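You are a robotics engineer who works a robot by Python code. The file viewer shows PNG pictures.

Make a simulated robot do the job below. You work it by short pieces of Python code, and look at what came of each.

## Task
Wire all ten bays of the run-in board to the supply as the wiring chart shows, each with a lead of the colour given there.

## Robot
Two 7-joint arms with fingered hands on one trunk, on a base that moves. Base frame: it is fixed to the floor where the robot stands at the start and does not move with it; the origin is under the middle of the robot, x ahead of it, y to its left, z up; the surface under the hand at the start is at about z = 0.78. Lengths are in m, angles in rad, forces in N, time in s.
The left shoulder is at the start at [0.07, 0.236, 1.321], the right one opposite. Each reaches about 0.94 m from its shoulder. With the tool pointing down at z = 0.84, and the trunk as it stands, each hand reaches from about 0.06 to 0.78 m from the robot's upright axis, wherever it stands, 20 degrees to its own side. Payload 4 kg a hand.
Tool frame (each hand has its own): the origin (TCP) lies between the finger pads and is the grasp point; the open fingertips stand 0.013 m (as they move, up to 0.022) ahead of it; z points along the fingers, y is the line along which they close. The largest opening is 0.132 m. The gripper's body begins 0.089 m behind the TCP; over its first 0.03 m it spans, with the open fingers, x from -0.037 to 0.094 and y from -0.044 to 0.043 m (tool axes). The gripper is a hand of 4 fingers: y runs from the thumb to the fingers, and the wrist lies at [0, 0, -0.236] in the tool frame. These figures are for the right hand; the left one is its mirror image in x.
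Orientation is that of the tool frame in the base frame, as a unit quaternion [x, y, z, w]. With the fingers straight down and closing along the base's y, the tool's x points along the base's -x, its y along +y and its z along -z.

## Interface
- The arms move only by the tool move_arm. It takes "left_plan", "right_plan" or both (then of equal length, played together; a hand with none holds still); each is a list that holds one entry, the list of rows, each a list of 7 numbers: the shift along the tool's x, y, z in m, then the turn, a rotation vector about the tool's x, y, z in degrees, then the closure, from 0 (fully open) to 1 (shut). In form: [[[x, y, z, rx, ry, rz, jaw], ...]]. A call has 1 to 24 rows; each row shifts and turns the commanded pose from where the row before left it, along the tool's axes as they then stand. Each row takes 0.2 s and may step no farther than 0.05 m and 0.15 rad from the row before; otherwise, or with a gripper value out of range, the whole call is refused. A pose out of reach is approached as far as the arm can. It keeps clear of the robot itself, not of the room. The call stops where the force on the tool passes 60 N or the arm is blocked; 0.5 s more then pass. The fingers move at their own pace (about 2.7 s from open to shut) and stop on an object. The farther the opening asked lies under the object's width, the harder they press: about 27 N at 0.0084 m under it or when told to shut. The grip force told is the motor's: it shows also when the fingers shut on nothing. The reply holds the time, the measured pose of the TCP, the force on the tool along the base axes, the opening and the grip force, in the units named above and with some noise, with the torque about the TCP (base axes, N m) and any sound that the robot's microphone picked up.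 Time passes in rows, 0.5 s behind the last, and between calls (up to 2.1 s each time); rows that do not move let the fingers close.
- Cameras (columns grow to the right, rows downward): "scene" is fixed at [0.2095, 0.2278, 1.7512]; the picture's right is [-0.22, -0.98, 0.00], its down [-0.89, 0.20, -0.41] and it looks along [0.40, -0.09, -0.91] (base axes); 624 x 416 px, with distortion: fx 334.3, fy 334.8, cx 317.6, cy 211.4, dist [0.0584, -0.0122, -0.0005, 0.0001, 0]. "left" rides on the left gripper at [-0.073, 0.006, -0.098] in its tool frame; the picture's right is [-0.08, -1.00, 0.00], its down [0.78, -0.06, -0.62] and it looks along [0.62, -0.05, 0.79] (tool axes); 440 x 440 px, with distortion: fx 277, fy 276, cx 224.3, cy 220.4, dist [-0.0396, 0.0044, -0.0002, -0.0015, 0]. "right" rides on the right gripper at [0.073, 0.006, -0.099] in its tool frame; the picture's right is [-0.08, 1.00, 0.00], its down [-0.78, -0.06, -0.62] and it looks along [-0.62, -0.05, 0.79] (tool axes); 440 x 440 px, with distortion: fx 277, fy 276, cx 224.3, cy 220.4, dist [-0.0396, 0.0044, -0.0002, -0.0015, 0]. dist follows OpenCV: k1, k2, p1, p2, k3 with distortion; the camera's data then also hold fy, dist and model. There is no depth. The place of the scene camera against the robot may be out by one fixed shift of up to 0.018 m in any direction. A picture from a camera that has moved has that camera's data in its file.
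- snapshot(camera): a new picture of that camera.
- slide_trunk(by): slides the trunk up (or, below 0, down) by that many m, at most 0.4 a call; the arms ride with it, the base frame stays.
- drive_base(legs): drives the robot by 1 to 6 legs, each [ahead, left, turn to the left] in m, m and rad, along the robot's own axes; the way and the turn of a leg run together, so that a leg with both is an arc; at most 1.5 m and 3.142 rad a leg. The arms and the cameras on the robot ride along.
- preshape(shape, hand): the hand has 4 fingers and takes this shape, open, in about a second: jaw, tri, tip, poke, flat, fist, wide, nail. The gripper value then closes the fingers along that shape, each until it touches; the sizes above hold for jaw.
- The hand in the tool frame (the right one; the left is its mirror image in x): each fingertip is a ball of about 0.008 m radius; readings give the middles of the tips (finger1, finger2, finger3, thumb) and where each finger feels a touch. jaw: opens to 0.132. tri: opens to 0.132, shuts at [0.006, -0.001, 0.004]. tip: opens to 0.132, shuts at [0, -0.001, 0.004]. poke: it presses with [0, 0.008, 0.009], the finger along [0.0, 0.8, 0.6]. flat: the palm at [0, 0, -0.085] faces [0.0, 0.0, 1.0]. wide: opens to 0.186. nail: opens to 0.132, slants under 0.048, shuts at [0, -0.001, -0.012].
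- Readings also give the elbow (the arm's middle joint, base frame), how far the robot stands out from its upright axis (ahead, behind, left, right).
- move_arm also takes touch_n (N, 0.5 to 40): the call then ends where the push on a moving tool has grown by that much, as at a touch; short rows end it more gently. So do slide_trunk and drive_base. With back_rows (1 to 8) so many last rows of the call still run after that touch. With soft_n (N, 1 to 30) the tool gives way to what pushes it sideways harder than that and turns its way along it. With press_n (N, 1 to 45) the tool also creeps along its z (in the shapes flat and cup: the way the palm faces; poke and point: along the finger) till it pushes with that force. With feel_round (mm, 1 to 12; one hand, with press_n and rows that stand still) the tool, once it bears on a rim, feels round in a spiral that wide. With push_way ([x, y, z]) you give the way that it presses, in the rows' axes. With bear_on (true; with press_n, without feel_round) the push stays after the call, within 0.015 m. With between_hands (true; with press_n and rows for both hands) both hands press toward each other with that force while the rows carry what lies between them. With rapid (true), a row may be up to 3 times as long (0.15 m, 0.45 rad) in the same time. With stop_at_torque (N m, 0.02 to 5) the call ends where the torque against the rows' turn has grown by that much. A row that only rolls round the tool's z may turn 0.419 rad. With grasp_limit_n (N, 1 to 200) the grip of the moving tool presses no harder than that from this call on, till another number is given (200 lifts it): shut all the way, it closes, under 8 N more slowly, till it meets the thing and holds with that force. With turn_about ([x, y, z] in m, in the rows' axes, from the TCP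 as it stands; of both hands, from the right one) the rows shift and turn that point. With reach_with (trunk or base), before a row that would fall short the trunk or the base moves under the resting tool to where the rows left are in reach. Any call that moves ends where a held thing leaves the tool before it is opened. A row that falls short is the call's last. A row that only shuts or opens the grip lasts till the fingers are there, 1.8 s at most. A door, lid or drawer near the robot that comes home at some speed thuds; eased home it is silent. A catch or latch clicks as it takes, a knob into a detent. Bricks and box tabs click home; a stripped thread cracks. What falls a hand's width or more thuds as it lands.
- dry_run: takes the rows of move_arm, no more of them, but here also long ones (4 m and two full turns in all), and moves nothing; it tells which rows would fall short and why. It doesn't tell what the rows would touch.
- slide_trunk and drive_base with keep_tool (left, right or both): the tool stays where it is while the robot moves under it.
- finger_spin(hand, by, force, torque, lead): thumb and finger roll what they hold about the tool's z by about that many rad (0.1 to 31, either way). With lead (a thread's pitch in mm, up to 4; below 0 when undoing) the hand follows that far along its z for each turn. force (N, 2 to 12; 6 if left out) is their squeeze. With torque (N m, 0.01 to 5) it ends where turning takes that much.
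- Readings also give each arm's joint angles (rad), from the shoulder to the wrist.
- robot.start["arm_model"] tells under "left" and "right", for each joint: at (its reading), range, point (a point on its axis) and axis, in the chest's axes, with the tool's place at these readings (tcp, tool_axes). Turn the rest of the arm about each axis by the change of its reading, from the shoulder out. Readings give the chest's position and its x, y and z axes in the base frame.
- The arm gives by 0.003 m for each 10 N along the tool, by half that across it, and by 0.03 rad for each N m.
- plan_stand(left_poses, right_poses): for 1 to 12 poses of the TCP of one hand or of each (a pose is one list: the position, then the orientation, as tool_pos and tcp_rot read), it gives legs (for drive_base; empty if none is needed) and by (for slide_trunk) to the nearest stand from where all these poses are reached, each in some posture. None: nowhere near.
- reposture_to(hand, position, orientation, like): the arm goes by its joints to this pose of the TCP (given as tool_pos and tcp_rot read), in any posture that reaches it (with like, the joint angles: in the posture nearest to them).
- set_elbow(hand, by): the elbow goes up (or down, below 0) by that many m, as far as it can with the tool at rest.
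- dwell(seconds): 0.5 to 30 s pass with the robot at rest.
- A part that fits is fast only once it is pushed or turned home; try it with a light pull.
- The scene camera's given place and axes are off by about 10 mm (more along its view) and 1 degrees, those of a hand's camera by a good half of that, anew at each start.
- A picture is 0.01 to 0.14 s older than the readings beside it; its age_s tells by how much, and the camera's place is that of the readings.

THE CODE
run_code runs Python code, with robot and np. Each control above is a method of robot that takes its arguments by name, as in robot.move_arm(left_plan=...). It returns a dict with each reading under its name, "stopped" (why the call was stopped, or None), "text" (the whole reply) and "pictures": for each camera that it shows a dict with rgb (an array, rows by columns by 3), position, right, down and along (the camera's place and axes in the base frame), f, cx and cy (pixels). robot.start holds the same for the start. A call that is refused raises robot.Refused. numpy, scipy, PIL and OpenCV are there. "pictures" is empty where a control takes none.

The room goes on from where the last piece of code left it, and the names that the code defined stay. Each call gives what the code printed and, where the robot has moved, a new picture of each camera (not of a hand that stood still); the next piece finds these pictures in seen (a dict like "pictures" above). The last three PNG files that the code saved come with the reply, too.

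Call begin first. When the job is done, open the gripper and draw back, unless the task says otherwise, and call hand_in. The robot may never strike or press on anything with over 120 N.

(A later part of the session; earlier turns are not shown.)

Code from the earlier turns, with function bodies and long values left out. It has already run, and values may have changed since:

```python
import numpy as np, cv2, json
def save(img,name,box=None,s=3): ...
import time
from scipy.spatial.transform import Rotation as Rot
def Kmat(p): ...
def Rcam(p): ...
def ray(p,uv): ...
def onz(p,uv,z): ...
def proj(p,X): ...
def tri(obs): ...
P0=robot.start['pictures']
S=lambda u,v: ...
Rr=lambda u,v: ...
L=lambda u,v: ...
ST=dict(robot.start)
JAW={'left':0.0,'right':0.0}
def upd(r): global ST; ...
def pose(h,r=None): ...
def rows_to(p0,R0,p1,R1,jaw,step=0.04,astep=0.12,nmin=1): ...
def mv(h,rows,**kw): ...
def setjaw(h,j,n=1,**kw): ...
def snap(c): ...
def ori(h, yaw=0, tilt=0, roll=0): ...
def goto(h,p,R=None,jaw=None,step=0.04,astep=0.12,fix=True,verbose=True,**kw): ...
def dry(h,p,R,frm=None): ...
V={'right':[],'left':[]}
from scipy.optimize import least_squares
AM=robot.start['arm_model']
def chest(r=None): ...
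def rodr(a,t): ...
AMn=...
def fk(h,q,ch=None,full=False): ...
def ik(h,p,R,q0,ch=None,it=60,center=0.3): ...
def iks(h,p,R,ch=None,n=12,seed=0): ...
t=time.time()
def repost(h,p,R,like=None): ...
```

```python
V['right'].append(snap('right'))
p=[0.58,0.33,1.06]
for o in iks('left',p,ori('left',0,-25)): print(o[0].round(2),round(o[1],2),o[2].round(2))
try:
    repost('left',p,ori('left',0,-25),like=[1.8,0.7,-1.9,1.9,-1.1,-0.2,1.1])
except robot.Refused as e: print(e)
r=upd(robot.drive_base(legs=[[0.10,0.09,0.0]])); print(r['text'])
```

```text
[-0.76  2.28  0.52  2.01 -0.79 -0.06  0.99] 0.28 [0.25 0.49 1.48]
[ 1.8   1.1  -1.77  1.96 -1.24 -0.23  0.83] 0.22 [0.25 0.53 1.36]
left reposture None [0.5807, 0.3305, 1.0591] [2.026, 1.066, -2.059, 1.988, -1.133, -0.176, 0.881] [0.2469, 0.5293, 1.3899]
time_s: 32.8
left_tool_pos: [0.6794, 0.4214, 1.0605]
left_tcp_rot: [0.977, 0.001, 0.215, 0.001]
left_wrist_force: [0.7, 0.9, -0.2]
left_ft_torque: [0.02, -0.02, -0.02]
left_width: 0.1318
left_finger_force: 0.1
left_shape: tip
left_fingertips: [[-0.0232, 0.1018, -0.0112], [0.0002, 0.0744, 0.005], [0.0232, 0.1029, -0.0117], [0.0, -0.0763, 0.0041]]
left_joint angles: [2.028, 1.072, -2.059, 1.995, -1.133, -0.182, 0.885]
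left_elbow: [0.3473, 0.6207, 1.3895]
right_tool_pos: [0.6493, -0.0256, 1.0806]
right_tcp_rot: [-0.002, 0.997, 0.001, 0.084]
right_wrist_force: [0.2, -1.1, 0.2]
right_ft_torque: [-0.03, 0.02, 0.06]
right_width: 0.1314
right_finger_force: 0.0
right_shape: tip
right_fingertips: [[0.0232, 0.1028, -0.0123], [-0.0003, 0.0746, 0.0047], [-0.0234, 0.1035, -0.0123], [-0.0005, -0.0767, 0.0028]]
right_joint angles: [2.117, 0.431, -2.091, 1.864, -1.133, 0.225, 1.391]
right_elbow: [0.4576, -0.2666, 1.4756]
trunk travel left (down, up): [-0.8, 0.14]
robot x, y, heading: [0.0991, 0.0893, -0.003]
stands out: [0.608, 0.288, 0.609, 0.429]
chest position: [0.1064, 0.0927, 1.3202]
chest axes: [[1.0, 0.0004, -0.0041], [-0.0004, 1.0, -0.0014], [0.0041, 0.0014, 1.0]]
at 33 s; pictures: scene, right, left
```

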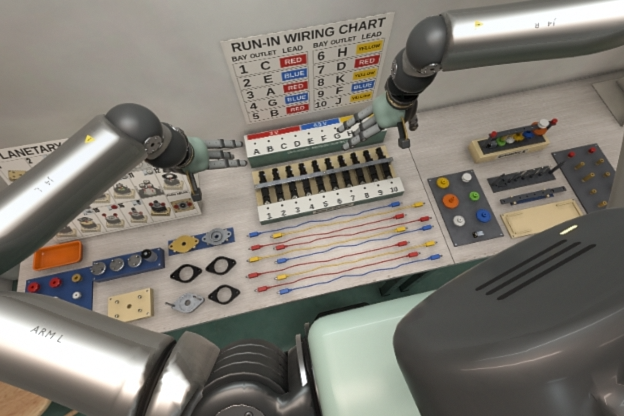

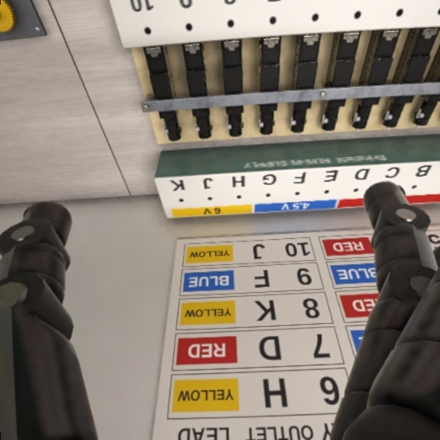

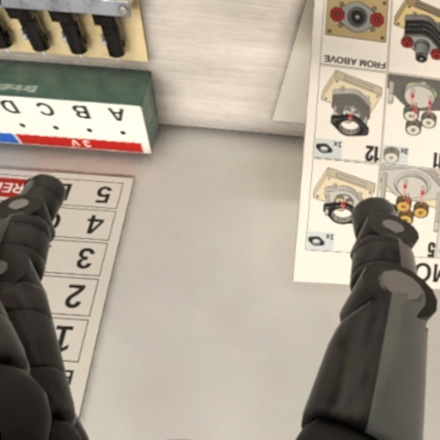

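```python
V['right'].append(snap('right'))
upd(robot.slide_trunk(by=-0.07))
goto('left',[0.55,0.50,1.05],ori('left',0,-20))
def mosaic(ps,name,cols=3,s=1.0,flip=True):
    ims=[(p['rgb'] if isinstance(p,dict) else p) for p in ps]
    ims=[i[::-1,::-1] if flip else i for i in ims]
    while len(ims)%cols: ims.append(np.zeros_like(ims[0]))
    save(np.vstack([np.hstack(ims[i:i+cols]) for i in range(0,len(ims),cols)]),name,None,s)
n0=len(V['right'])
for p,y,t,ro in [([0.64,-0.03,0.96],0,0,0),([0.66,0.08,0.94],0,-15,0),([0.66,0.18,0.94],-20,-15,0),([0.60,0.12,0.96],-40,0,0),([0.62,0.0,0.92],-25,-25,0),([0.66,-0.05,0.95],25,-10,0),([0.76,0.0,0.98],0,0,0),([0.78,0.14,0.97],-15,-10,0),([0.56,0.05,0.90],0,-30,0)]:
    goto('right',p,ori('right',y,t,ro)); robot.dwell(seconds=0.5); upd(robot.dwell(seconds=0.5)); V['right'].append(snap('right'))
mosaic(V['right'][n0:],'a.png')
```

```text
left at [0.5487 0.5008 1.0509] err 0.0018 0.004 q [2.56, 1.473, -2.276, 2.26, -1.478, -0.002, 0.761] F [0.9, 0.0, 0.7]
right at [ 0.6403 -0.0303  0.9587] err 0.0014 0.003 q [1.988, 0.389, -2.128, 1.728, -1.124, 0.316, 1.3] F [0.0, -0.8, 0.0]
right at [0.66   0.0817 0.9403] err 0.0017 0.006 q [1.925, 0.148, -2.07, 1.716, -1.072, 0.021, 1.55] F [0.5, 0.1, -0.9]
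right at [0.6596 0.1785 0.9411] err 0.0019 0.006 q [1.843, -0.185, -1.984, 1.339, -1.255, 0.117, 1.869] F [0.0, -0.1, 0.7]
right at [0.6014 0.119  0.961 ] err 0.0020 0.006 q [1.894, 0.084, -1.925, 1.616, -1.225, 0.3, 2.224] F [0.1, -1.2, -0.9]
right at [0.6195 0.0002 0.9193] err 0.0009 0.001 q [1.957, 0.173, -2.15, 1.99, -1.213, -0.202, 2.196] F [-0.4, -0.8, -0.6]
right at [ 0.659  -0.049   0.9516] err 0.0021 0.004 q [2.033, 0.501, -2.199, 1.841, -0.974, 0.157, 0.871] F [-0.3, 1.0, -0.2]
right at [ 0.759  -0.001   0.9828] err 0.0031 0.009 q [1.916, 0.094, -2.194, 1.066, -1.201, 0.572, 0.979] F [-0.3, 0.2, 0.3]
right at [0.7798 0.1408 0.9701] err 0.0008 0.010 q [1.812, -0.297, -2.203, 0.698, -1.218, 0.511, 1.314] F [0.4, -0.1, -0.2]
right at [0.5596 0.0497 0.9001] err 0.0005 0.005 q [1.857, 0.119, -2.1, 2.201, -1.25, -0.517, 2.063] F [-0.2, -0.1, 0.1]
at 66 s; pictures: scene, right, left, a.png
```

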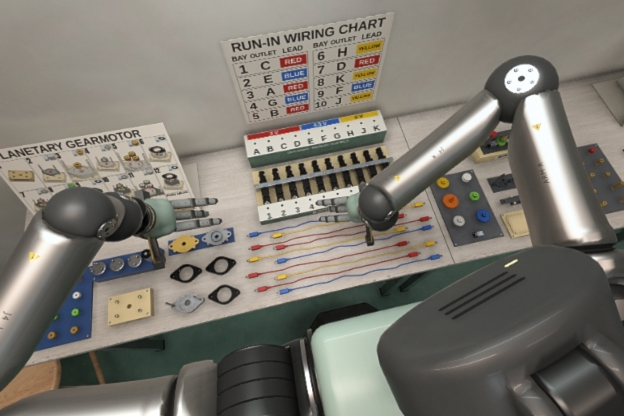

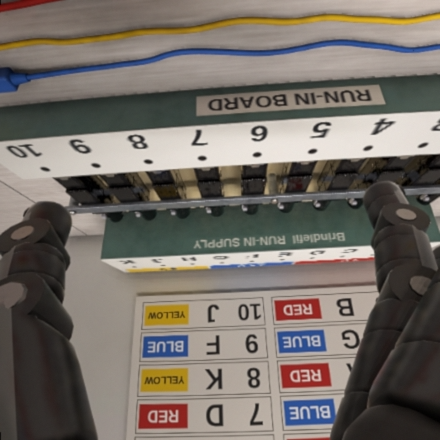

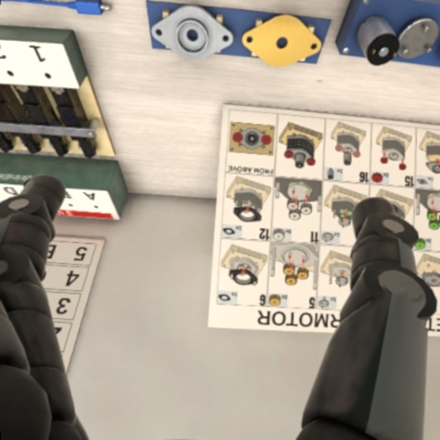

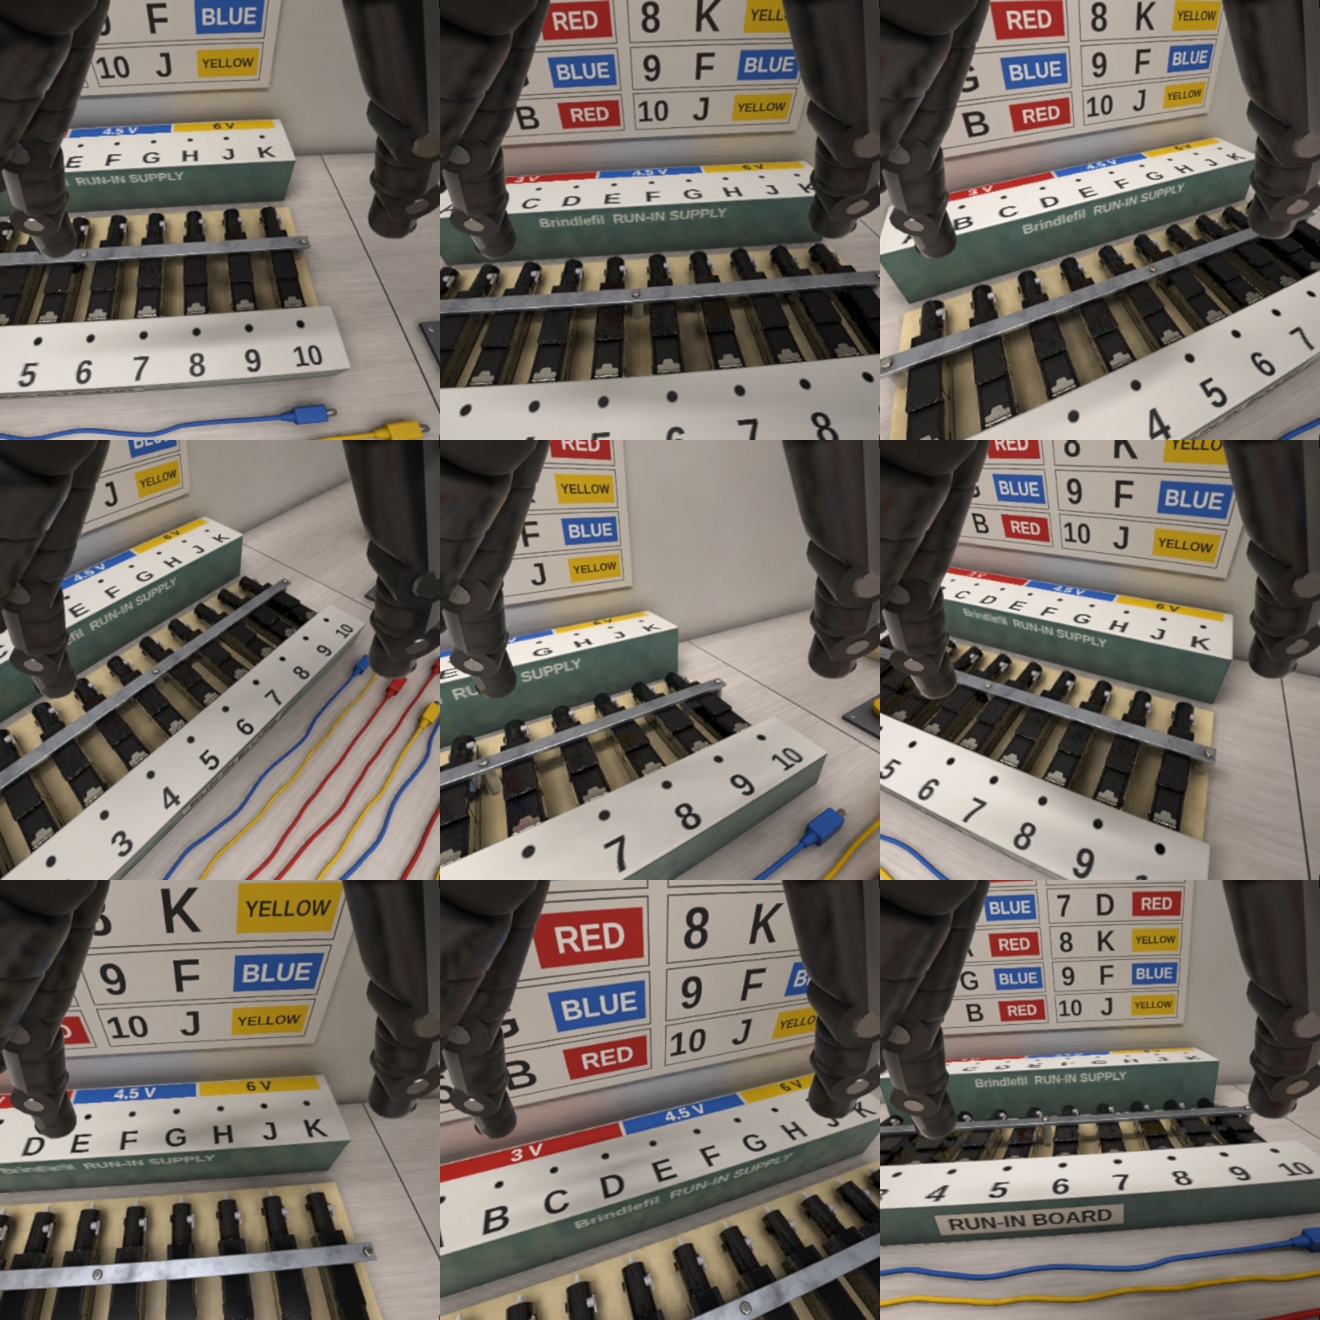

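```python
goto('right',[0.58,-0.05,0.98],ori('right',0,-25))
goto('right',[0.62,-0.28,1.02],ori('right',0,-25))
r=upd(robot.set_elbow(hand='right',by=-0.15)); print(r['right_joint angles'],r['right_elbow'])
V['left']=[]
goto('left',[0.58,0.28,1.02],ori('left',0,-15)); V['left'].append(snap('left'))
for p,y,t,ro in [([0.62,-0.03,0.97],0,5,0),([0.66,0.08,0.94],0,-15,0),([0.66,0.17,0.94],-20,-15,0),([0.60,0.12,0.96],-40,0,0),([0.62,0.0,0.92],-25,-25,0),([0.66,-0.05,0.95],25,-10,0),([0.76,0.0,0.98],0,0,0),([0.78,0.12,0.97],-15,-10,0),([0.56,0.05,0.90],0,-30,0)]:
    goto('left',[p[0],0.18-p[1],p[2]],ori('left',-y,t,ro)); upd(robot.dwell(seconds=0.7)); V['left'].append(snap('left'))
mosaic(V['left'][1:],'a.png')
goto('left',[0.58,0.25,0.98],ori('left',0,-25))
goto('left',[0.62,0.46,1.02],ori('left',0,-25))
r=upd(robot.set_elbow(hand='left',by=-0.15)); print(r['left_joint angles'],r['left_elbow'])
```

```text
right at [ 0.5809 -0.0519  0.9806] err 0.0022 0.004 q [2.065, 0.576, -2.054, 2.334, -1.197, -0.271, 1.693] F [0.7, 0.3, 0.3]
right at [ 0.6211 -0.2786  1.0196] err 0.0018 0.004 q [2.278, 1.276, -2.19, 2.159, -1.223, -0.134, 0.833] F [0.1, -0.3, -0.7]
[1.543, 1.316, -1.319, 2.138, -1.459, -0.206, 0.794] [0.2854, -0.4711, 1.2506]
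left at [0.5797 0.2832 1.0193] err 0.0033 0.004 q [2.25, 0.717, -2.138, 2.255, -1.155, 0.061, 1.463] F [0.6, -0.4, -0.4]
left at [0.6196 0.2104 0.97  ] err 0.0006 0.005 q [2.028, 0.379, -2.135, 1.73, -1.147, 0.438, 1.304] F [0.6, 0.0, 0.2]
left at [0.6588 0.0988 0.9402] err 0.0017 0.006 q [1.963, 0.126, -2.1, 1.721, -1.049, 0.052, 1.569] F [0.2, 0.2, -0.3]
left at [0.6607 0.0092 0.9403] err 0.0011 0.006 q [1.894, -0.175, -2.028, 1.389, -1.203, 0.148, 1.909] F [0.3, 0.7, 0.2]
left at [0.6013 0.0594 0.9598] err 0.0014 0.000 q [1.902, 0.068, -1.929, 1.607, -1.223, 0.316, 2.234] F [-0.4, -0.6, 0.0]
left at [0.619  0.181  0.9211] err 0.0018 0.010 q [1.958, 0.164, -2.157, 1.99, -1.208, -0.209, 2.196] F [0.6, 0.1, -0.4]
left at [0.6597 0.2305 0.9496] err 0.0007 0.007 q [2.028, 0.497, -2.19, 1.84, -0.983, 0.15, 0.874] F [-0.6, -0.4, 0.0]
left at [0.7588 0.182  0.9795] err 0.0024 0.006 q [1.906, 0.073, -2.199, 1.03, -1.213, 0.595, 0.956] F [-0.2, -0.3, 0.4]
left at [0.781  0.0588 0.9698] err 0.0016 0.008 q [1.831, -0.215, -2.154, 0.808, -1.206, 0.45, 1.332] F [-0.5, 0.3, -0.7]
left at [0.5606 0.1314 0.9007] err 0.0017 0.003 q [1.857, 0.119, -2.101, 2.197, -1.243, -0.517, 2.056] F [-0.7, -0.5, 1.0]
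left at [0.5798 0.2508 0.9788] err 0.0015 0.004 q [2.087, 0.623, -2.1, 2.354, -1.169, -0.286, 1.658] F [1.2, -0.2, 0.0]
left at [0.6209 0.4596 1.0211] err 0.0015 0.004 q [2.304, 1.265, -2.215, 2.162, -1.22, -0.127, 0.846] F [0.5, 0.8, 1.0]
[1.585, 1.311, -1.367, 2.142, -1.452, -0.202, 0.806] [0.2875, 0.653, 1.2557]
at 106 s; pictures: scene, right, left, a.png
```

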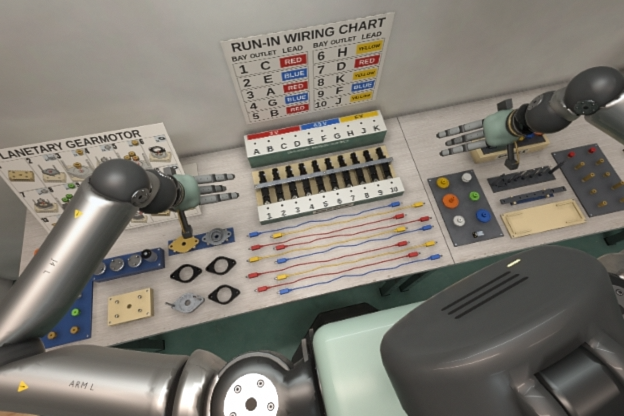

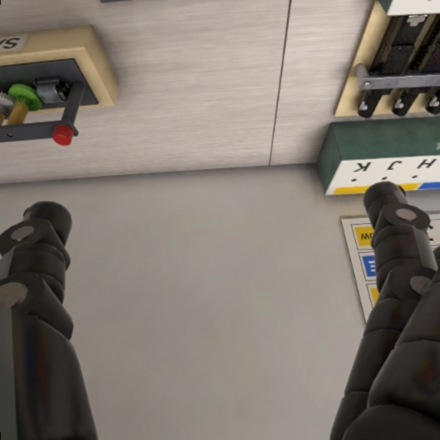

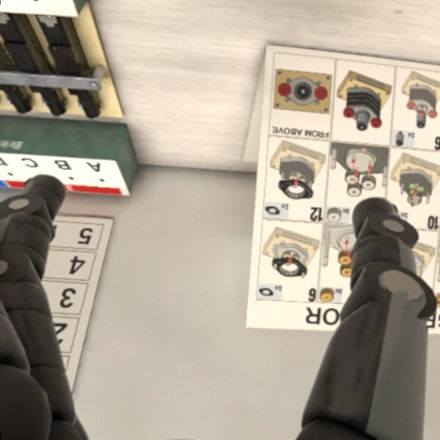

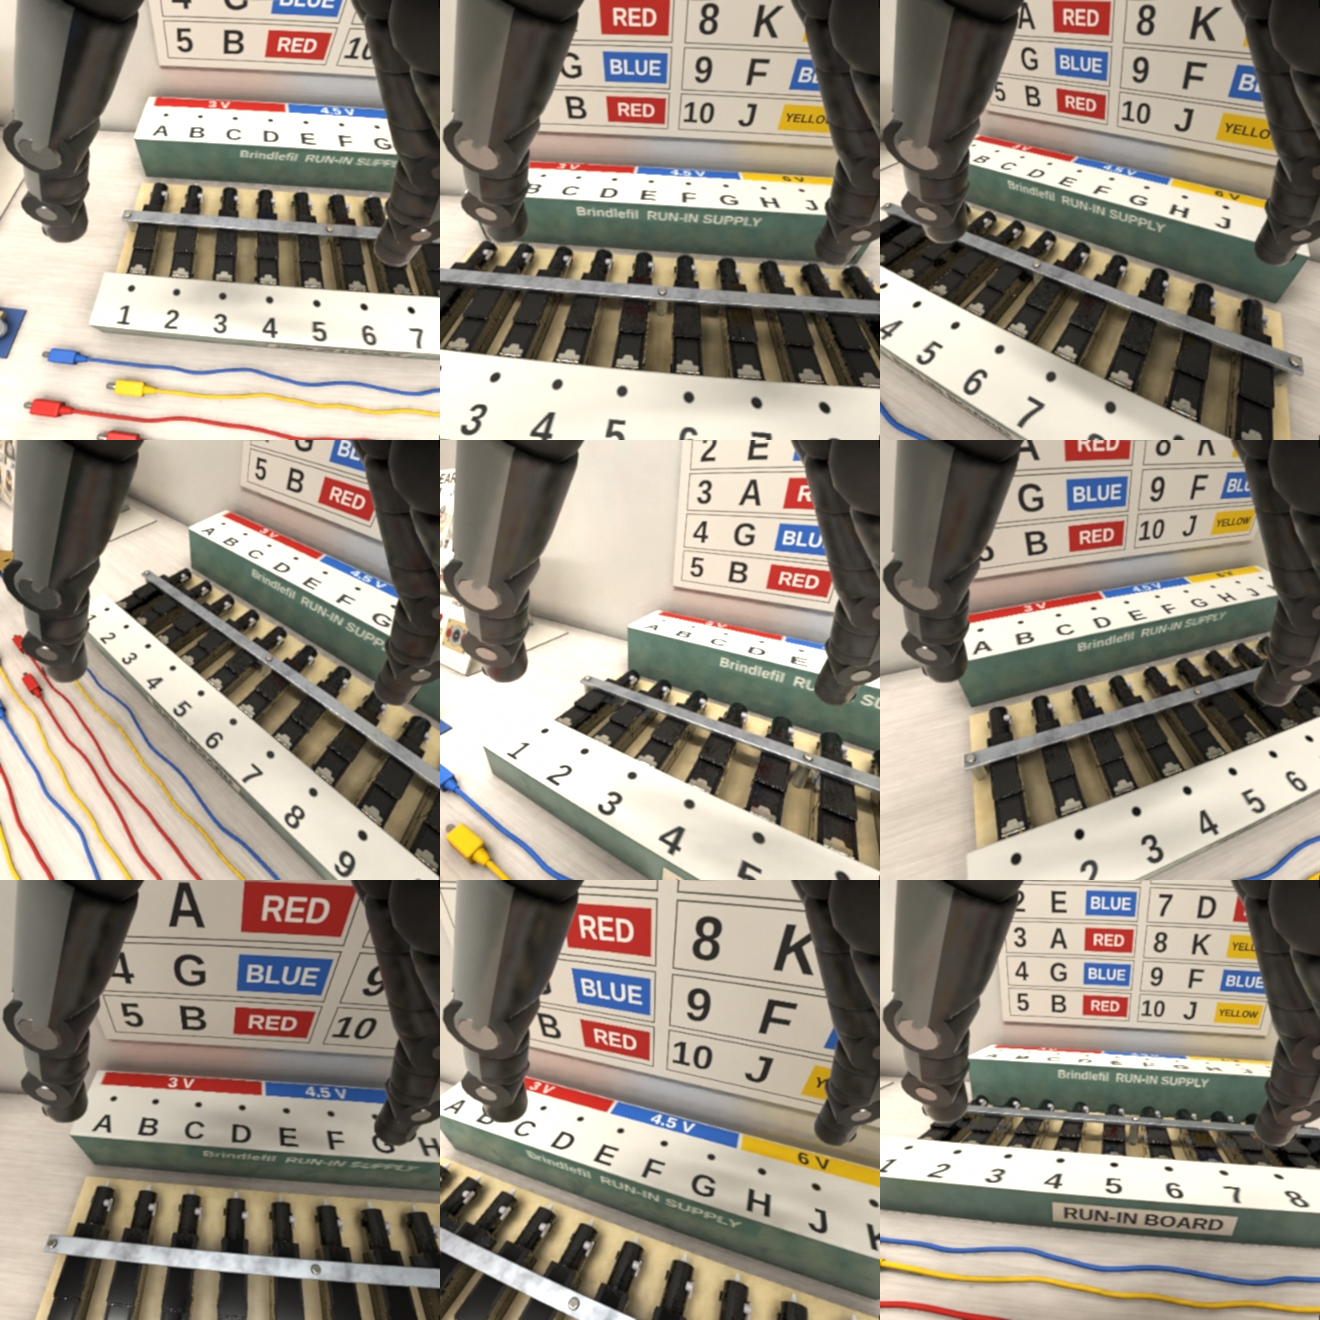

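```python
OUT='ABCDEFGHJK'; BAY=[str(i) for i in range(1,11)]
def T(u,v): return (439-u%440,439-v%440)
lab={'right':{0:{'5':(38,341),'10':(301,324),'K':(262,137),'F':(116,142)},1:{'5':(603,402),'8':(805,384),'E':(616,185)},3:{'3':(106,812),'8':(290,660)},5:{'10':(1160,849),'7':(993,780),'K':(1208,629)},6:{'K':(306,1103),'E':(86,1112)},7:{'C':(555,1170),'G':(739,1130)}},
'left':{0:{'1':(131,289),'6':(367,307),'A':(166,116),'F':(344,126)},1:{'3':(495,377),'8':(825,407)},3:{'9':(362,834),'4':(169,660)},5:{'1':(1017,858),'5':(1233,772),'A':(979,629)},6:{'A':(113,1099),'F':(334,1114)},7:{'D':(577,1119),'J':(816,1187)}}}
obs=[]
for h,off in [('right',n0),('left',1)]:
    for i,d in lab[h].items():
        for k,uv in d.items(): obs.append((V[h][off+i],k,np.array(T(*uv),float)))
def corr(p,d):
    q=dict(p); R=Rot.from_matrix(Rcam(p)).as_matrix(); q['position']=np.array(p['position'])+R@d[3:6]; R=R@Rot.from_rotvec(d[:3]).as_matrix()
    q['right'],q['down'],q['along']=R.T; return q
def holes(x):
    H={}
    for names,y in [(BAY,x[0:5]),(OUT,x[5:10])]:
        for i,k in enumerate(names): H[k]=y[:3]+(i-4.5)*y[3]*np.array([np.sin(y[4]),-np.cos(y[4]),0])
    return H
def unpack(x): return holes(x),{'right':x[10:16],'left':x[16:22],'scene':x[22:28]}
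def res(x,obs):
    H,D=unpack(x); r=[]
    cache={}
    for p,k,uv in obs:
        if id(p) not in cache: cache[id(p)]=corr(p,D[p['cam']])
        r+=list(proj(cache[id(p)],H[k])[0]-uv)
    pr=np.r_[[0.02]*3,[0.01]*3]
    return np.r_[r,x[10:16]/pr,x[16:22]/pr,x[22:28]/pr/2]
x0=np.r_[0.66,0.09,0.82,0.043,0,0.87,0.09,0.85,0.043,0,np.zeros(18)]
s=least_squares(res,x0,args=(obs,),x_scale=0.01); print(s.x,np.sqrt(np.mean(s.fun**2)))
def blob(p,uv,rad=5):
    g=p['rgb'].astype(float).mean(2); u,v=int(round(uv[0])),int(round(uv[1])); W=rad+5
    if u<W or v<W or u>=g.shape[1]-W or v>=g.shape[0]-W: return None
    w=g[v-W:v+W+1,u-W:u+W+1]; bg=np.percentile(w,70)
    if bg<110: return None
    yy,xx=np.mgrid[-W:W+1,-W:W+1]
    m=np.where(np.hypot(xx,yy)<=rad,w,999); iy,ix=np.unravel_index(m.argmin(),m.shape); mn=w[iy,ix]
    if mn>bg*0.75: return None
    n,l=cv2.connectedComponents((w<(bg+mn)/2).astype(np.uint8)); b=l==l[iy,ix]
    if b[0].any() or b[-1].any() or b[:,0].any() or b[:,-1].any(): return None
    b=cv2.dilate(b.astype(np.uint8),np.ones((3,3)))>0; wt=np.clip(bg-w,0,None)*b
    return np.array([u+(wt*xx).sum()/wt.sum(),v+(wt*yy).sum()/wt.sum()])
for itn in range(2):
    H,D=unpack(s.x); obs=[]
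    for h in V:
        for p in V[h]:
            pc=corr(p,D[h])
            for k,X in H.items():
                dd=pc['position']-X
                if dd[2]/np.linalg.norm(dd)<0.3: continue
                uv=proj(pc,X)[0]; b=blob(p,uv,4)
                if b is not None and np.linalg.norm(b-uv)<4: obs.append((p,k,b))
    s=least_squares(res,s.x,args=(obs,),x_scale=0.01,loss='soft_l1'); print(len(obs),s.x,np.sqrt(np.mean(s.fun**2)))
rr=s.fun[:2*len(obs)].reshape(-1,2)
for h in V:
    for i,p in enumerate(V[h]):
        m=[j for j,o in enumerate(obs) if o[0] is p]
        if m: print(h,i,len(m),rr[m].mean(0).round(2),rr[m].std(0).round(2))
XC=s.x.copy(); H,D=unpack(XC)
```

```text
[ 0.6346  0.1008  0.8158  0.0443  0.0098  0.8496  0.1022  0.8497  0.0444  0.0164  0.0058  0.0006 -0.0302  0.0088  0.      0.0046  0.0228  0.0076 -0.0184
  0.0052  0.0013  0.0012  0.      0.      0.      0.      0.      0.    ] 1.8210938645490184
218 [ 0.6377  0.1006  0.8154  0.044   0.002   0.8533  0.101   0.8511  0.044   0.0025 -0.0047  0.0085 -0.0051  0.0042 -0.0014  0.0063  0.009   0.0011 -0.0105
  0.0047  0.0011  0.0023  0.      0.      0.      0.      0.      0.    ] 0.6498076336668227
265 [ 0.638   0.1003  0.8162  0.044   0.0031  0.8534  0.1006  0.8519  0.044   0.0019 -0.0051  0.0099 -0.0033  0.0034 -0.001   0.0061  0.0094 -0.0005 -0.0114
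  0.0047  0.0021  0.0019  0.      0.      0.      0.      0.      0.    ] 0.7134414946442221
right 0 13 [-0.65 -0.26] [0.09 0.11]
right 1 16 [ 0.04 -0.29] [0.34 0.4 ]
right 2 12 [0.58 0.32] [0.15 0.13]
right 3 15 [0.03 0.21] [0.32 0.1 ]
right 4 12 [0.34 0.7 ] [0.12 0.36]
right 5 15 [-0.17  0.53] [0.16 0.32]
right 6 10 [ 0.46 -1.54] [0.4  0.56]
right 7 14 [ 0.25 -0.38] [0.1  0.36]
right 8 7 [-1.01 -1.72] [0.21 0.57]
right 9 15 [-0.43  0.66] [0.14 0.22]
right 10 6 [1.41 0.15] [0.19 0.11]
right 11 7 [-0.4   0.31] [0.43 0.14]
right 12 8 [ 0.01 -1.3 ] [0.23 0.15]
left 0 12 [-0.64  0.22] [0.26 0.18]
left 1 14 [ 0.53 -0.03] [0.39 0.27]
left 2 14 [ 0.25 -0.54] [0.14 0.2 ]
left 3 14 [-0.9   0.62] [0.47 0.3 ]
left 4 15 [ 0.86 -1.19] [0.25 0.28]
left 5 8 [-0.15  0.4 ] [0.32 0.18]
left 6 17 [-0.76  1.14] [0.46 0.22]
left 7 6 [ 0.6  -0.04] [0.12 0.23]
left 8 7 [ 0.31 -1.55] [0.07 0.34]
left 9 8 [ 0.12 -0.02] [0.19 0.14]
at 106 s; pictures: none, as the robot has not moved
```

```python
sc=P0['scene']
lab_s={'1':(271,832),'2':(327,821),'3':(384,810),'4':(440,798),'5':(496,787),'6':(551,776),'7':(605,764),'8':(659,752),'9':(713,742),'10':(767,731),'A':(220,573),'B':(274,564),'C':(328,554),'D':(382,544),'E':(435,533),'F':(488,523),'G':(540,513),'H':(593,503),'J':(645,492),'K':(697,483)}
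def rs(d): 
    pc=corr(sc,d); return np.r_[np.concatenate([proj(pc,H[k])[0]-S(*uv) for k,uv in lab_s.items()])/0.3,d/np.r_[[0.03]*3,[0.015]*3]]
s=least_squares(rs,np.zeros(6),x_scale=0.01); print(s.x,s.fun.std()); D['scene']=s.x
def snap(c):
    r=robot.snapshot(camera=c); p=dict(r['pictures'][c]); p['cam']=c
    if c!='scene': p['tp'],p['tR']=pose(c)
    return corr(p,D[c])
scC=corr(sc,D['scene'])
plugs_px=[('blue',(215,938),(782,817)),('yellow',(308,943),(873,820)),('red',(222,991),(797,865)),('red',(320,989),(898,876)),('yellow',(214,1038),(803,918)),('blue',(327,1043),(908,911)),('red',(211,1102),(810,975)),('yellow',(327,1108),(921,975)),('red',(250,1156),(854,1019)),('blue',(337,1166),(940,1028))]
LEAD=[]
for c,a,b in plugs_px:
    A,B=onz(scC,S(*a),0.788),onz(scC,S(*b),0.788); LEAD.append((c,A,B)); print(c,A,B,np.linalg.norm(A-B).round(3))
save(V['right'][n0+4]['rgb'][::-1,::-1].copy(),'a.png',(330,330,440,440),8)
save(V['left'][5]['rgb'][::-1,::-1].copy(),'b.png',(0,310,110,440),8)
save(V['right'][n0]['rgb'][::-1,::-1].copy(),'c.png',(260,370,440,440),6)
```

```text
[-0.018  -0.002   0.0006 -0.0071  0.009  -0.0044] 0.4055440275606794
blue [0.5739 0.3554 0.788 ] [ 0.5753 -0.0957  0.788 ] 0.451
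yellow [0.5543 0.2873 0.788 ] [ 0.5571 -0.1642  0.788 ] 0.451
red [0.5312 0.3563 0.788 ] [ 0.5337 -0.0944  0.788 ] 0.451
red [0.5165 0.2847 0.788 ] [ 0.508 -0.167  0.788] 0.452
yellow [0.4969 0.3673 0.788 ] [ 0.491  -0.0852  0.788 ] 0.453
blue [0.4747 0.2869 0.788 ] [ 0.4791 -0.1645  0.788 ] 0.451
red [0.4505 0.3761 0.788 ] [ 0.4466 -0.0759  0.788 ] 0.452
yellow [0.4275 0.2953 0.788 ] [ 0.4287 -0.1563  0.788 ] 0.452
red [0.4061 0.3546 0.788 ] [ 0.4073 -0.0966  0.788 ] 0.451
blue [0.3855 0.2956 0.788 ] [ 0.3873 -0.1555  0.788 ] 0.451
at 106 s; pictures: a.png, b.png, c.png
```

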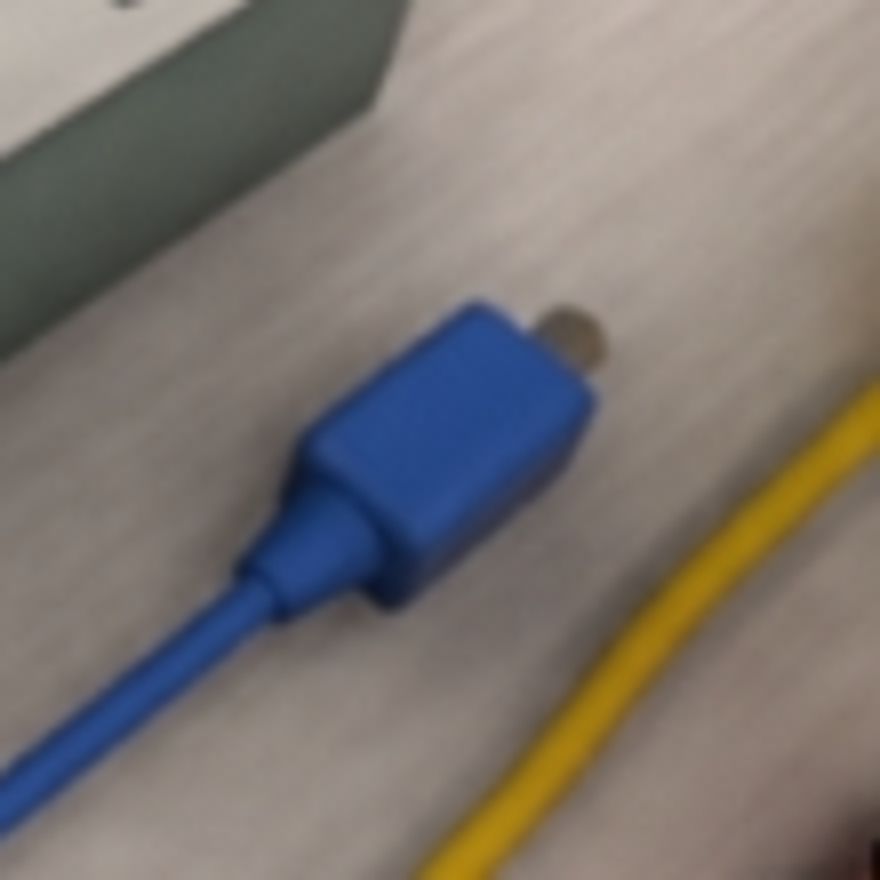

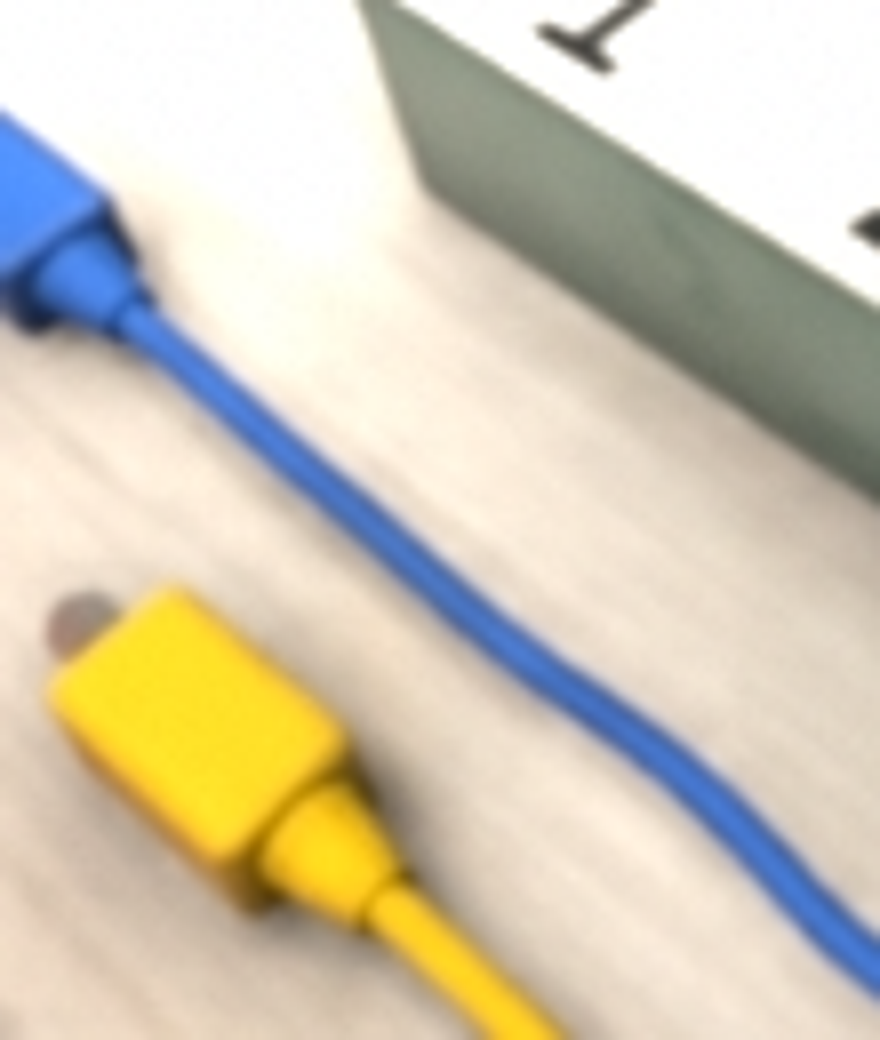

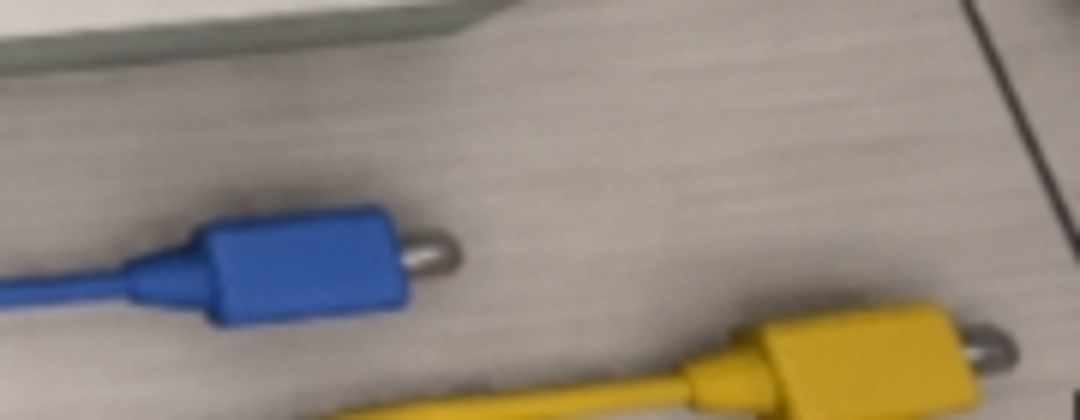

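```python
pa=corr(V['right'][n0+4],D['right']); pc_=corr(V['right'][n0],D['right'])
fa=lambda u,v:(439-(330+(u+.5)/8-.5),439-(330+(v+.5)/8-.5))
fc=lambda u,v:(439-(260+(u+.5)/6-.5),439-(370+(v+.5)/6-.5))
for nm,a,b in [('far-front',(480,300),(385,208)),('near-front',(596,400),(408,305)),('near-back',(410,545),(218,322)),('far-back',(300,445),(200,228)),('pin tip',(592,318),(462,252)),('boot end',(255,600),(130,282))]:
    print(nm,tri([(pa,fa(*a)),(pc_,fc(*b))]))
for z in [0.78,0.782]: print(onz(pa,fa(392,610),z), onz(pa,fa(372,105),z))
for a in [(480,300),(596,400),(410,545),(300,445)]: print(onz(pa,fa(*a),0.792))
Rv=lambda i:corr(V['right'][n0+i],D['right'])
print('bar screw mid',tri([(Rv(0),T(84,254)),(Rv(1),T(636,294)),(Rv(3),T(155,671)),(Rv(6),T(98,1275))]))
print('bar screw right',tri([(Rv(0),T(303,243)),(Rv(5),T(1209,753)),(Rv(6),T(369,1251))]))
print('board corners',onz(Rv(0),T(349,369),0.816),onz(Rv(0),T(334,307),0.816))
print('supply corners',onz(Rv(6),T(349,1141),0.852),onz(Rv(6),T(326,1076),0.852))
print('wall foot',onz(Rv(0),T(322,155),0.78),onz(Rv(5),T(1282,677),0.78))
print('chart corner',tri([(Rv(0),T(270,86)),(Rv(6),T(351,1049)),(Rv(5),T(1223,577))]))
```

```text
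far-front (array([ 0.581 , -0.1069,  0.7946]), [array([-1.6515, -0.6893]), array([0.8753, 1.3016])])
near-front (array([ 0.5704, -0.1067,  0.7944]), [array([-1.976 , -0.8423]), array([0.9997, 1.5577])])
near-back (array([ 0.5706, -0.0818,  0.7955]), [array([-2.0353, -0.9679]), array([0.9437, 1.5798])])
far-back (array([ 0.5807, -0.0821,  0.7946]), [array([-1.5509, -0.7237]), array([0.7563, 1.2042])])
pin tip (array([ 0.5756, -0.1165,  0.7914]), [array([-2.0409, -0.8303]), array([1.0922, 1.6136])])
boot end (array([ 0.5759, -0.073 ,  0.7877]), [array([-2.0063, -1.0025]), array([0.9262, 1.5418])])
[ 0.5726 -0.0865  0.78  ] [ 0.6049 -0.1302  0.78  ]
[ 0.5722 -0.0851  0.782 ] [ 0.6041 -0.1284  0.782 ]
[ 0.5826 -0.1086  0.792 ]
[ 0.572  -0.1083  0.792 ]
[ 0.5725 -0.0838  0.792 ]
[ 0.5822 -0.0836  0.792 ]
bar screw mid (array([0.7202, 0.0999, 0.8167]), [array([-0.8022,  0.2342]), array([-0.41  ,  0.0659]), array([-0.3585, -0.3394]), array([1.572, 0.076])])
bar screw right (array([ 0.7202, -0.123 ,  0.8157]), [array([-0.6597,  1.906 ]), array([-1.0497, -1.2546]), array([ 2.1513, -1.4278])])
board corners [ 0.6002 -0.1267  0.816 ] [ 0.6495 -0.1311  0.816 ]
supply corners [ 0.8066 -0.1257  0.852 ] [ 0.8886 -0.1309  0.852 ]
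wall foot [ 0.8989 -0.2097  0.78  ] [ 0.8839 -0.2079  0.78  ]
chart corner (array([ 0.841 , -0.1025,  0.923 ]), [array([-6.8566,  3.0706]), array([ 13.1173, -11.0683]), array([-3.9559,  7.0955])])
at 106 s; pictures: none, as the robot has not moved
```

```python
def toolcam(h):
    # calibrated camera in the tool frame
    s=1 if h=='right' else -1
    ps=V[h]; pos=[];Rs=[]
    for p in ps:
        pos.append(p['tR'].inv().apply(np.array(p['position'])-p['tp'])); Rs.append((p['tR'].inv()*Rot.from_matrix(Rcam(p))).as_quat())
    R=Rot.from_quat(Rs).mean().as_matrix(); q={k:ps[0][k] for k in ['f','fy','cx','cy','dist']}
    q['position']=np.mean(pos,0); q['right'],q['down'],q['along']=R.T
    print(h,q['position'],np.std(pos,0))
    return q,corr(q,D[h])
TCn={};TC={}
for h in ['right','left']: TCn[h],TC[h]=toolcam(h); print(TC[h]['position'])
def onplane(p,uv,n,d):
    o,v=ray(p,uv); n=np.array(n,float); return o+v*(d-n@o)/(n@v)
ims=[]
for h in ['right','left']:
    r=setjaw(h,0.85,2); p=snap(h); im=cv2.resize(p['rgb'],None,fx=2,fy=2,interpolation=cv2.INTER_CUBIC)
    print(r[h+'_width'],r[h+'_fingertips'])
    for t in r[h+'_fingertips']:
        uv=proj(TC[h],t)[0]; rad=277*0.008/np.linalg.norm(t-TC[h]['position'])
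        cv2.circle(im,tuple(int(x) for x in (uv+.5)*2),int(rad*2),(0,255,0),1)
    ims.append(im)
save(np.hstack(ims),'a.png',None,1)
for nm,uv in [('f dist',(283,211)),('f mid',(349,270)),('t dist',(149,222)),('t mid',(57,275))]: print(nm,onplane(TC['right'],uv,[1,0,0],0.009))
for h,p,R in [('left',[0.386,0.296,0.79],ori('left',-90,45)),('left',[0.55,0.29,0.79],ori('left',-90,45)),('right',[0.387,-0.155,0.79],ori('right',90,45)),('right',[0.638,0.254,0.835],ori('right',20,-45)),('right',[0.853,0.1,0.87],ori('right',20,-45)),('right',[0.853,-0.1,0.87],ori('right',20,-45))]:
    for ch in [(0.106,0.09,1.25),(0.0,0.09,1.25),(0.106,0.09,1.35)]:
        print(h,p,ch)
        for o in iks(h,p,R,(np.array(ch),np.eye(3)),n=10)[:3]: print('   ',o[0].round(2),round(o[1],2),o[2].round(2))
```

```text
right [ 0.0738  0.0049 -0.0983] [0.0013 0.0008 0.001 ]
[ 0.0705  0.0081 -0.0929]
left [-0.0723  0.0047 -0.0985] [0.001  0.0007 0.001 ]
[-0.0699 -0.0003 -0.0983]
0.0204 [[0.0229, 0.1013, -0.0111], [0.0005, 0.0175, 0.0055], [-0.0225, 0.1005, -0.0111], [-0.0004, -0.0203, 0.0041]]
0.02 [[-0.023, 0.1007, -0.0094], [-0.0003, 0.0167, 0.0047], [0.0227, 0.0998, -0.0099], [-0.0005, -0.0189, 0.0035]]
f dist [ 0.009   0.0258 -0.0114]
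f mid [ 0.009   0.0395 -0.041 ]
t dist [ 0.009  -0.0236 -0.0133]
t mid [ 0.009  -0.0474 -0.0373]
left [0.386, 0.296, 0.79] (0.106, 0.09, 1.25)
left [0.386, 0.296, 0.79] (0.0, 0.09, 1.25)
left [0.386, 0.296, 0.79] (0.106, 0.09, 1.35)
left [0.55, 0.29, 0.79] (0.106, 0.09, 1.25)
left [0.55, 0.29, 0.79] (0.0, 0.09, 1.25)
left [0.55, 0.29, 0.79] (0.106, 0.09, 1.35)
right [0.387, -0.155, 0.79] (0.106, 0.09, 1.25)
right [0.387, -0.155, 0.79] (0.0, 0.09, 1.25)
right [0.387, -0.155, 0.79] (0.106, 0.09, 1.35)
right [0.638, 0.254, 0.835] (0.106, 0.09, 1.25)
    [ 0.87  0.1  -1.45  1.63 -0.53 -1.25  0.17] 0.5 [ 0.44 -0.15  1.03]
    [ 0.51  0.03 -1.27  1.63  0.48 -1.26 -1.06] 0.43 [ 0.35 -0.13  0.95]
right [0.638, 0.254, 0.835] (0.0, 0.09, 1.25)
    [ 1.07  0.03 -1.51  1.29 -0.58 -0.94  0.24] 0.43 [ 0.37 -0.12  1.09]
    [ 0.72 -0.01 -1.13  1.33 -0.16 -1.1  -0.55] 0.4 [ 0.3  -0.12  1.  ]
right [0.638, 0.254, 0.835] (0.106, 0.09, 1.35)
    [ 0.78  0.08 -1.63  1.41 -0.01 -1.08 -0.17] 0.48 [ 0.42 -0.14  1.1 ]
    [ 0.47  0.02 -1.33  1.39  0.39 -1.02 -0.9 ] 0.43 [ 0.34 -0.12  1.04]
right [0.853, 0.1, 0.87] (0.106, 0.09, 1.25)
    [ 1.17  0.31 -1.42  1.26 -0.62 -0.65  0.12] 0.71 [ 0.49 -0.22  1.12]
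    [ 0.87  0.24 -0.94  1.27 -0.59 -0.85 -0.35] 0.64 [ 0.45 -0.2   1.04]
    [ 0.6   0.01 -0.5   1.3  -0.31 -1.03 -1.05] 0.42 [ 0.39 -0.14  0.98]
right [0.853, 0.1, 0.87] (0.0, 0.09, 1.25)
    [ 1.27 -0.05 -1.42  0.45 -0.55 -0.26 -0.14] 0.35 [ 0.4  -0.1   1.15]
    [ 1.01 -0.1  -0.55  0.56 -0.33 -0.67 -1.03] 0.3 [ 0.37 -0.09  1.09]
right [0.853, 0.1, 0.87] (0.106, 0.09, 1.35)
    [ 1.01  0.23 -1.44  1.04 -0.36 -0.57 -0.11] 0.63 [ 0.47 -0.19  1.17]
    [ 0.56 -0.01 -0.55  1.06 -0.14 -0.78 -1.18] 0.39 [ 0.38 -0.13  1.07]
right [0.853, -0.1, 0.87] (0.106, 0.09, 1.25)
    [ 1.08  0.73 -1.3   1.42 -0.61 -0.44 -0.06] 0.86 [ 0.42 -0.35  1.13]
    [ 0.68  0.51 -0.55  1.39 -0.79 -0.7  -0.53] 0.68 [ 0.39 -0.3   1.02]
    [ 0.5   0.17 -0.02  1.4  -0.78 -0.98 -1.07] 0.57 [ 0.36 -0.2   0.97]
right [0.853, -0.1, 0.87] (0.0, 0.09, 1.25)
    [ 1.23  0.41 -1.36  0.78 -0.6  -0.16 -0.22] 0.74 [ 0.38 -0.26  1.15]
    [ 0.97  0.28 -0.56  0.75 -0.67 -0.54 -0.86] 0.68 [ 0.36 -0.23  1.08]
    [ 0.86  0.15 -0.15  0.79 -0.57 -0.76 -1.26] 0.55 [ 0.35 -0.19  1.05]
right [0.853, -0.1, 0.87] (0.106, 0.09, 1.35)
    [ 0.93  0.63 -1.32  1.22 -0.39 -0.36 -0.23] 1.03 [ 0.42 -0.33  1.18]
    [ 0.59  0.44 -0.6   1.2  -0.53 -0.56 -0.77] 0.85 [ 0.37 -0.28  1.1 ]
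    [ 0.44  0.15 -0.07  1.2  -0.51 -0.78 -1.33] 0.55 [ 0.35 -0.19  1.05]
at 112 s; pictures: scene, right, left, a.png
```

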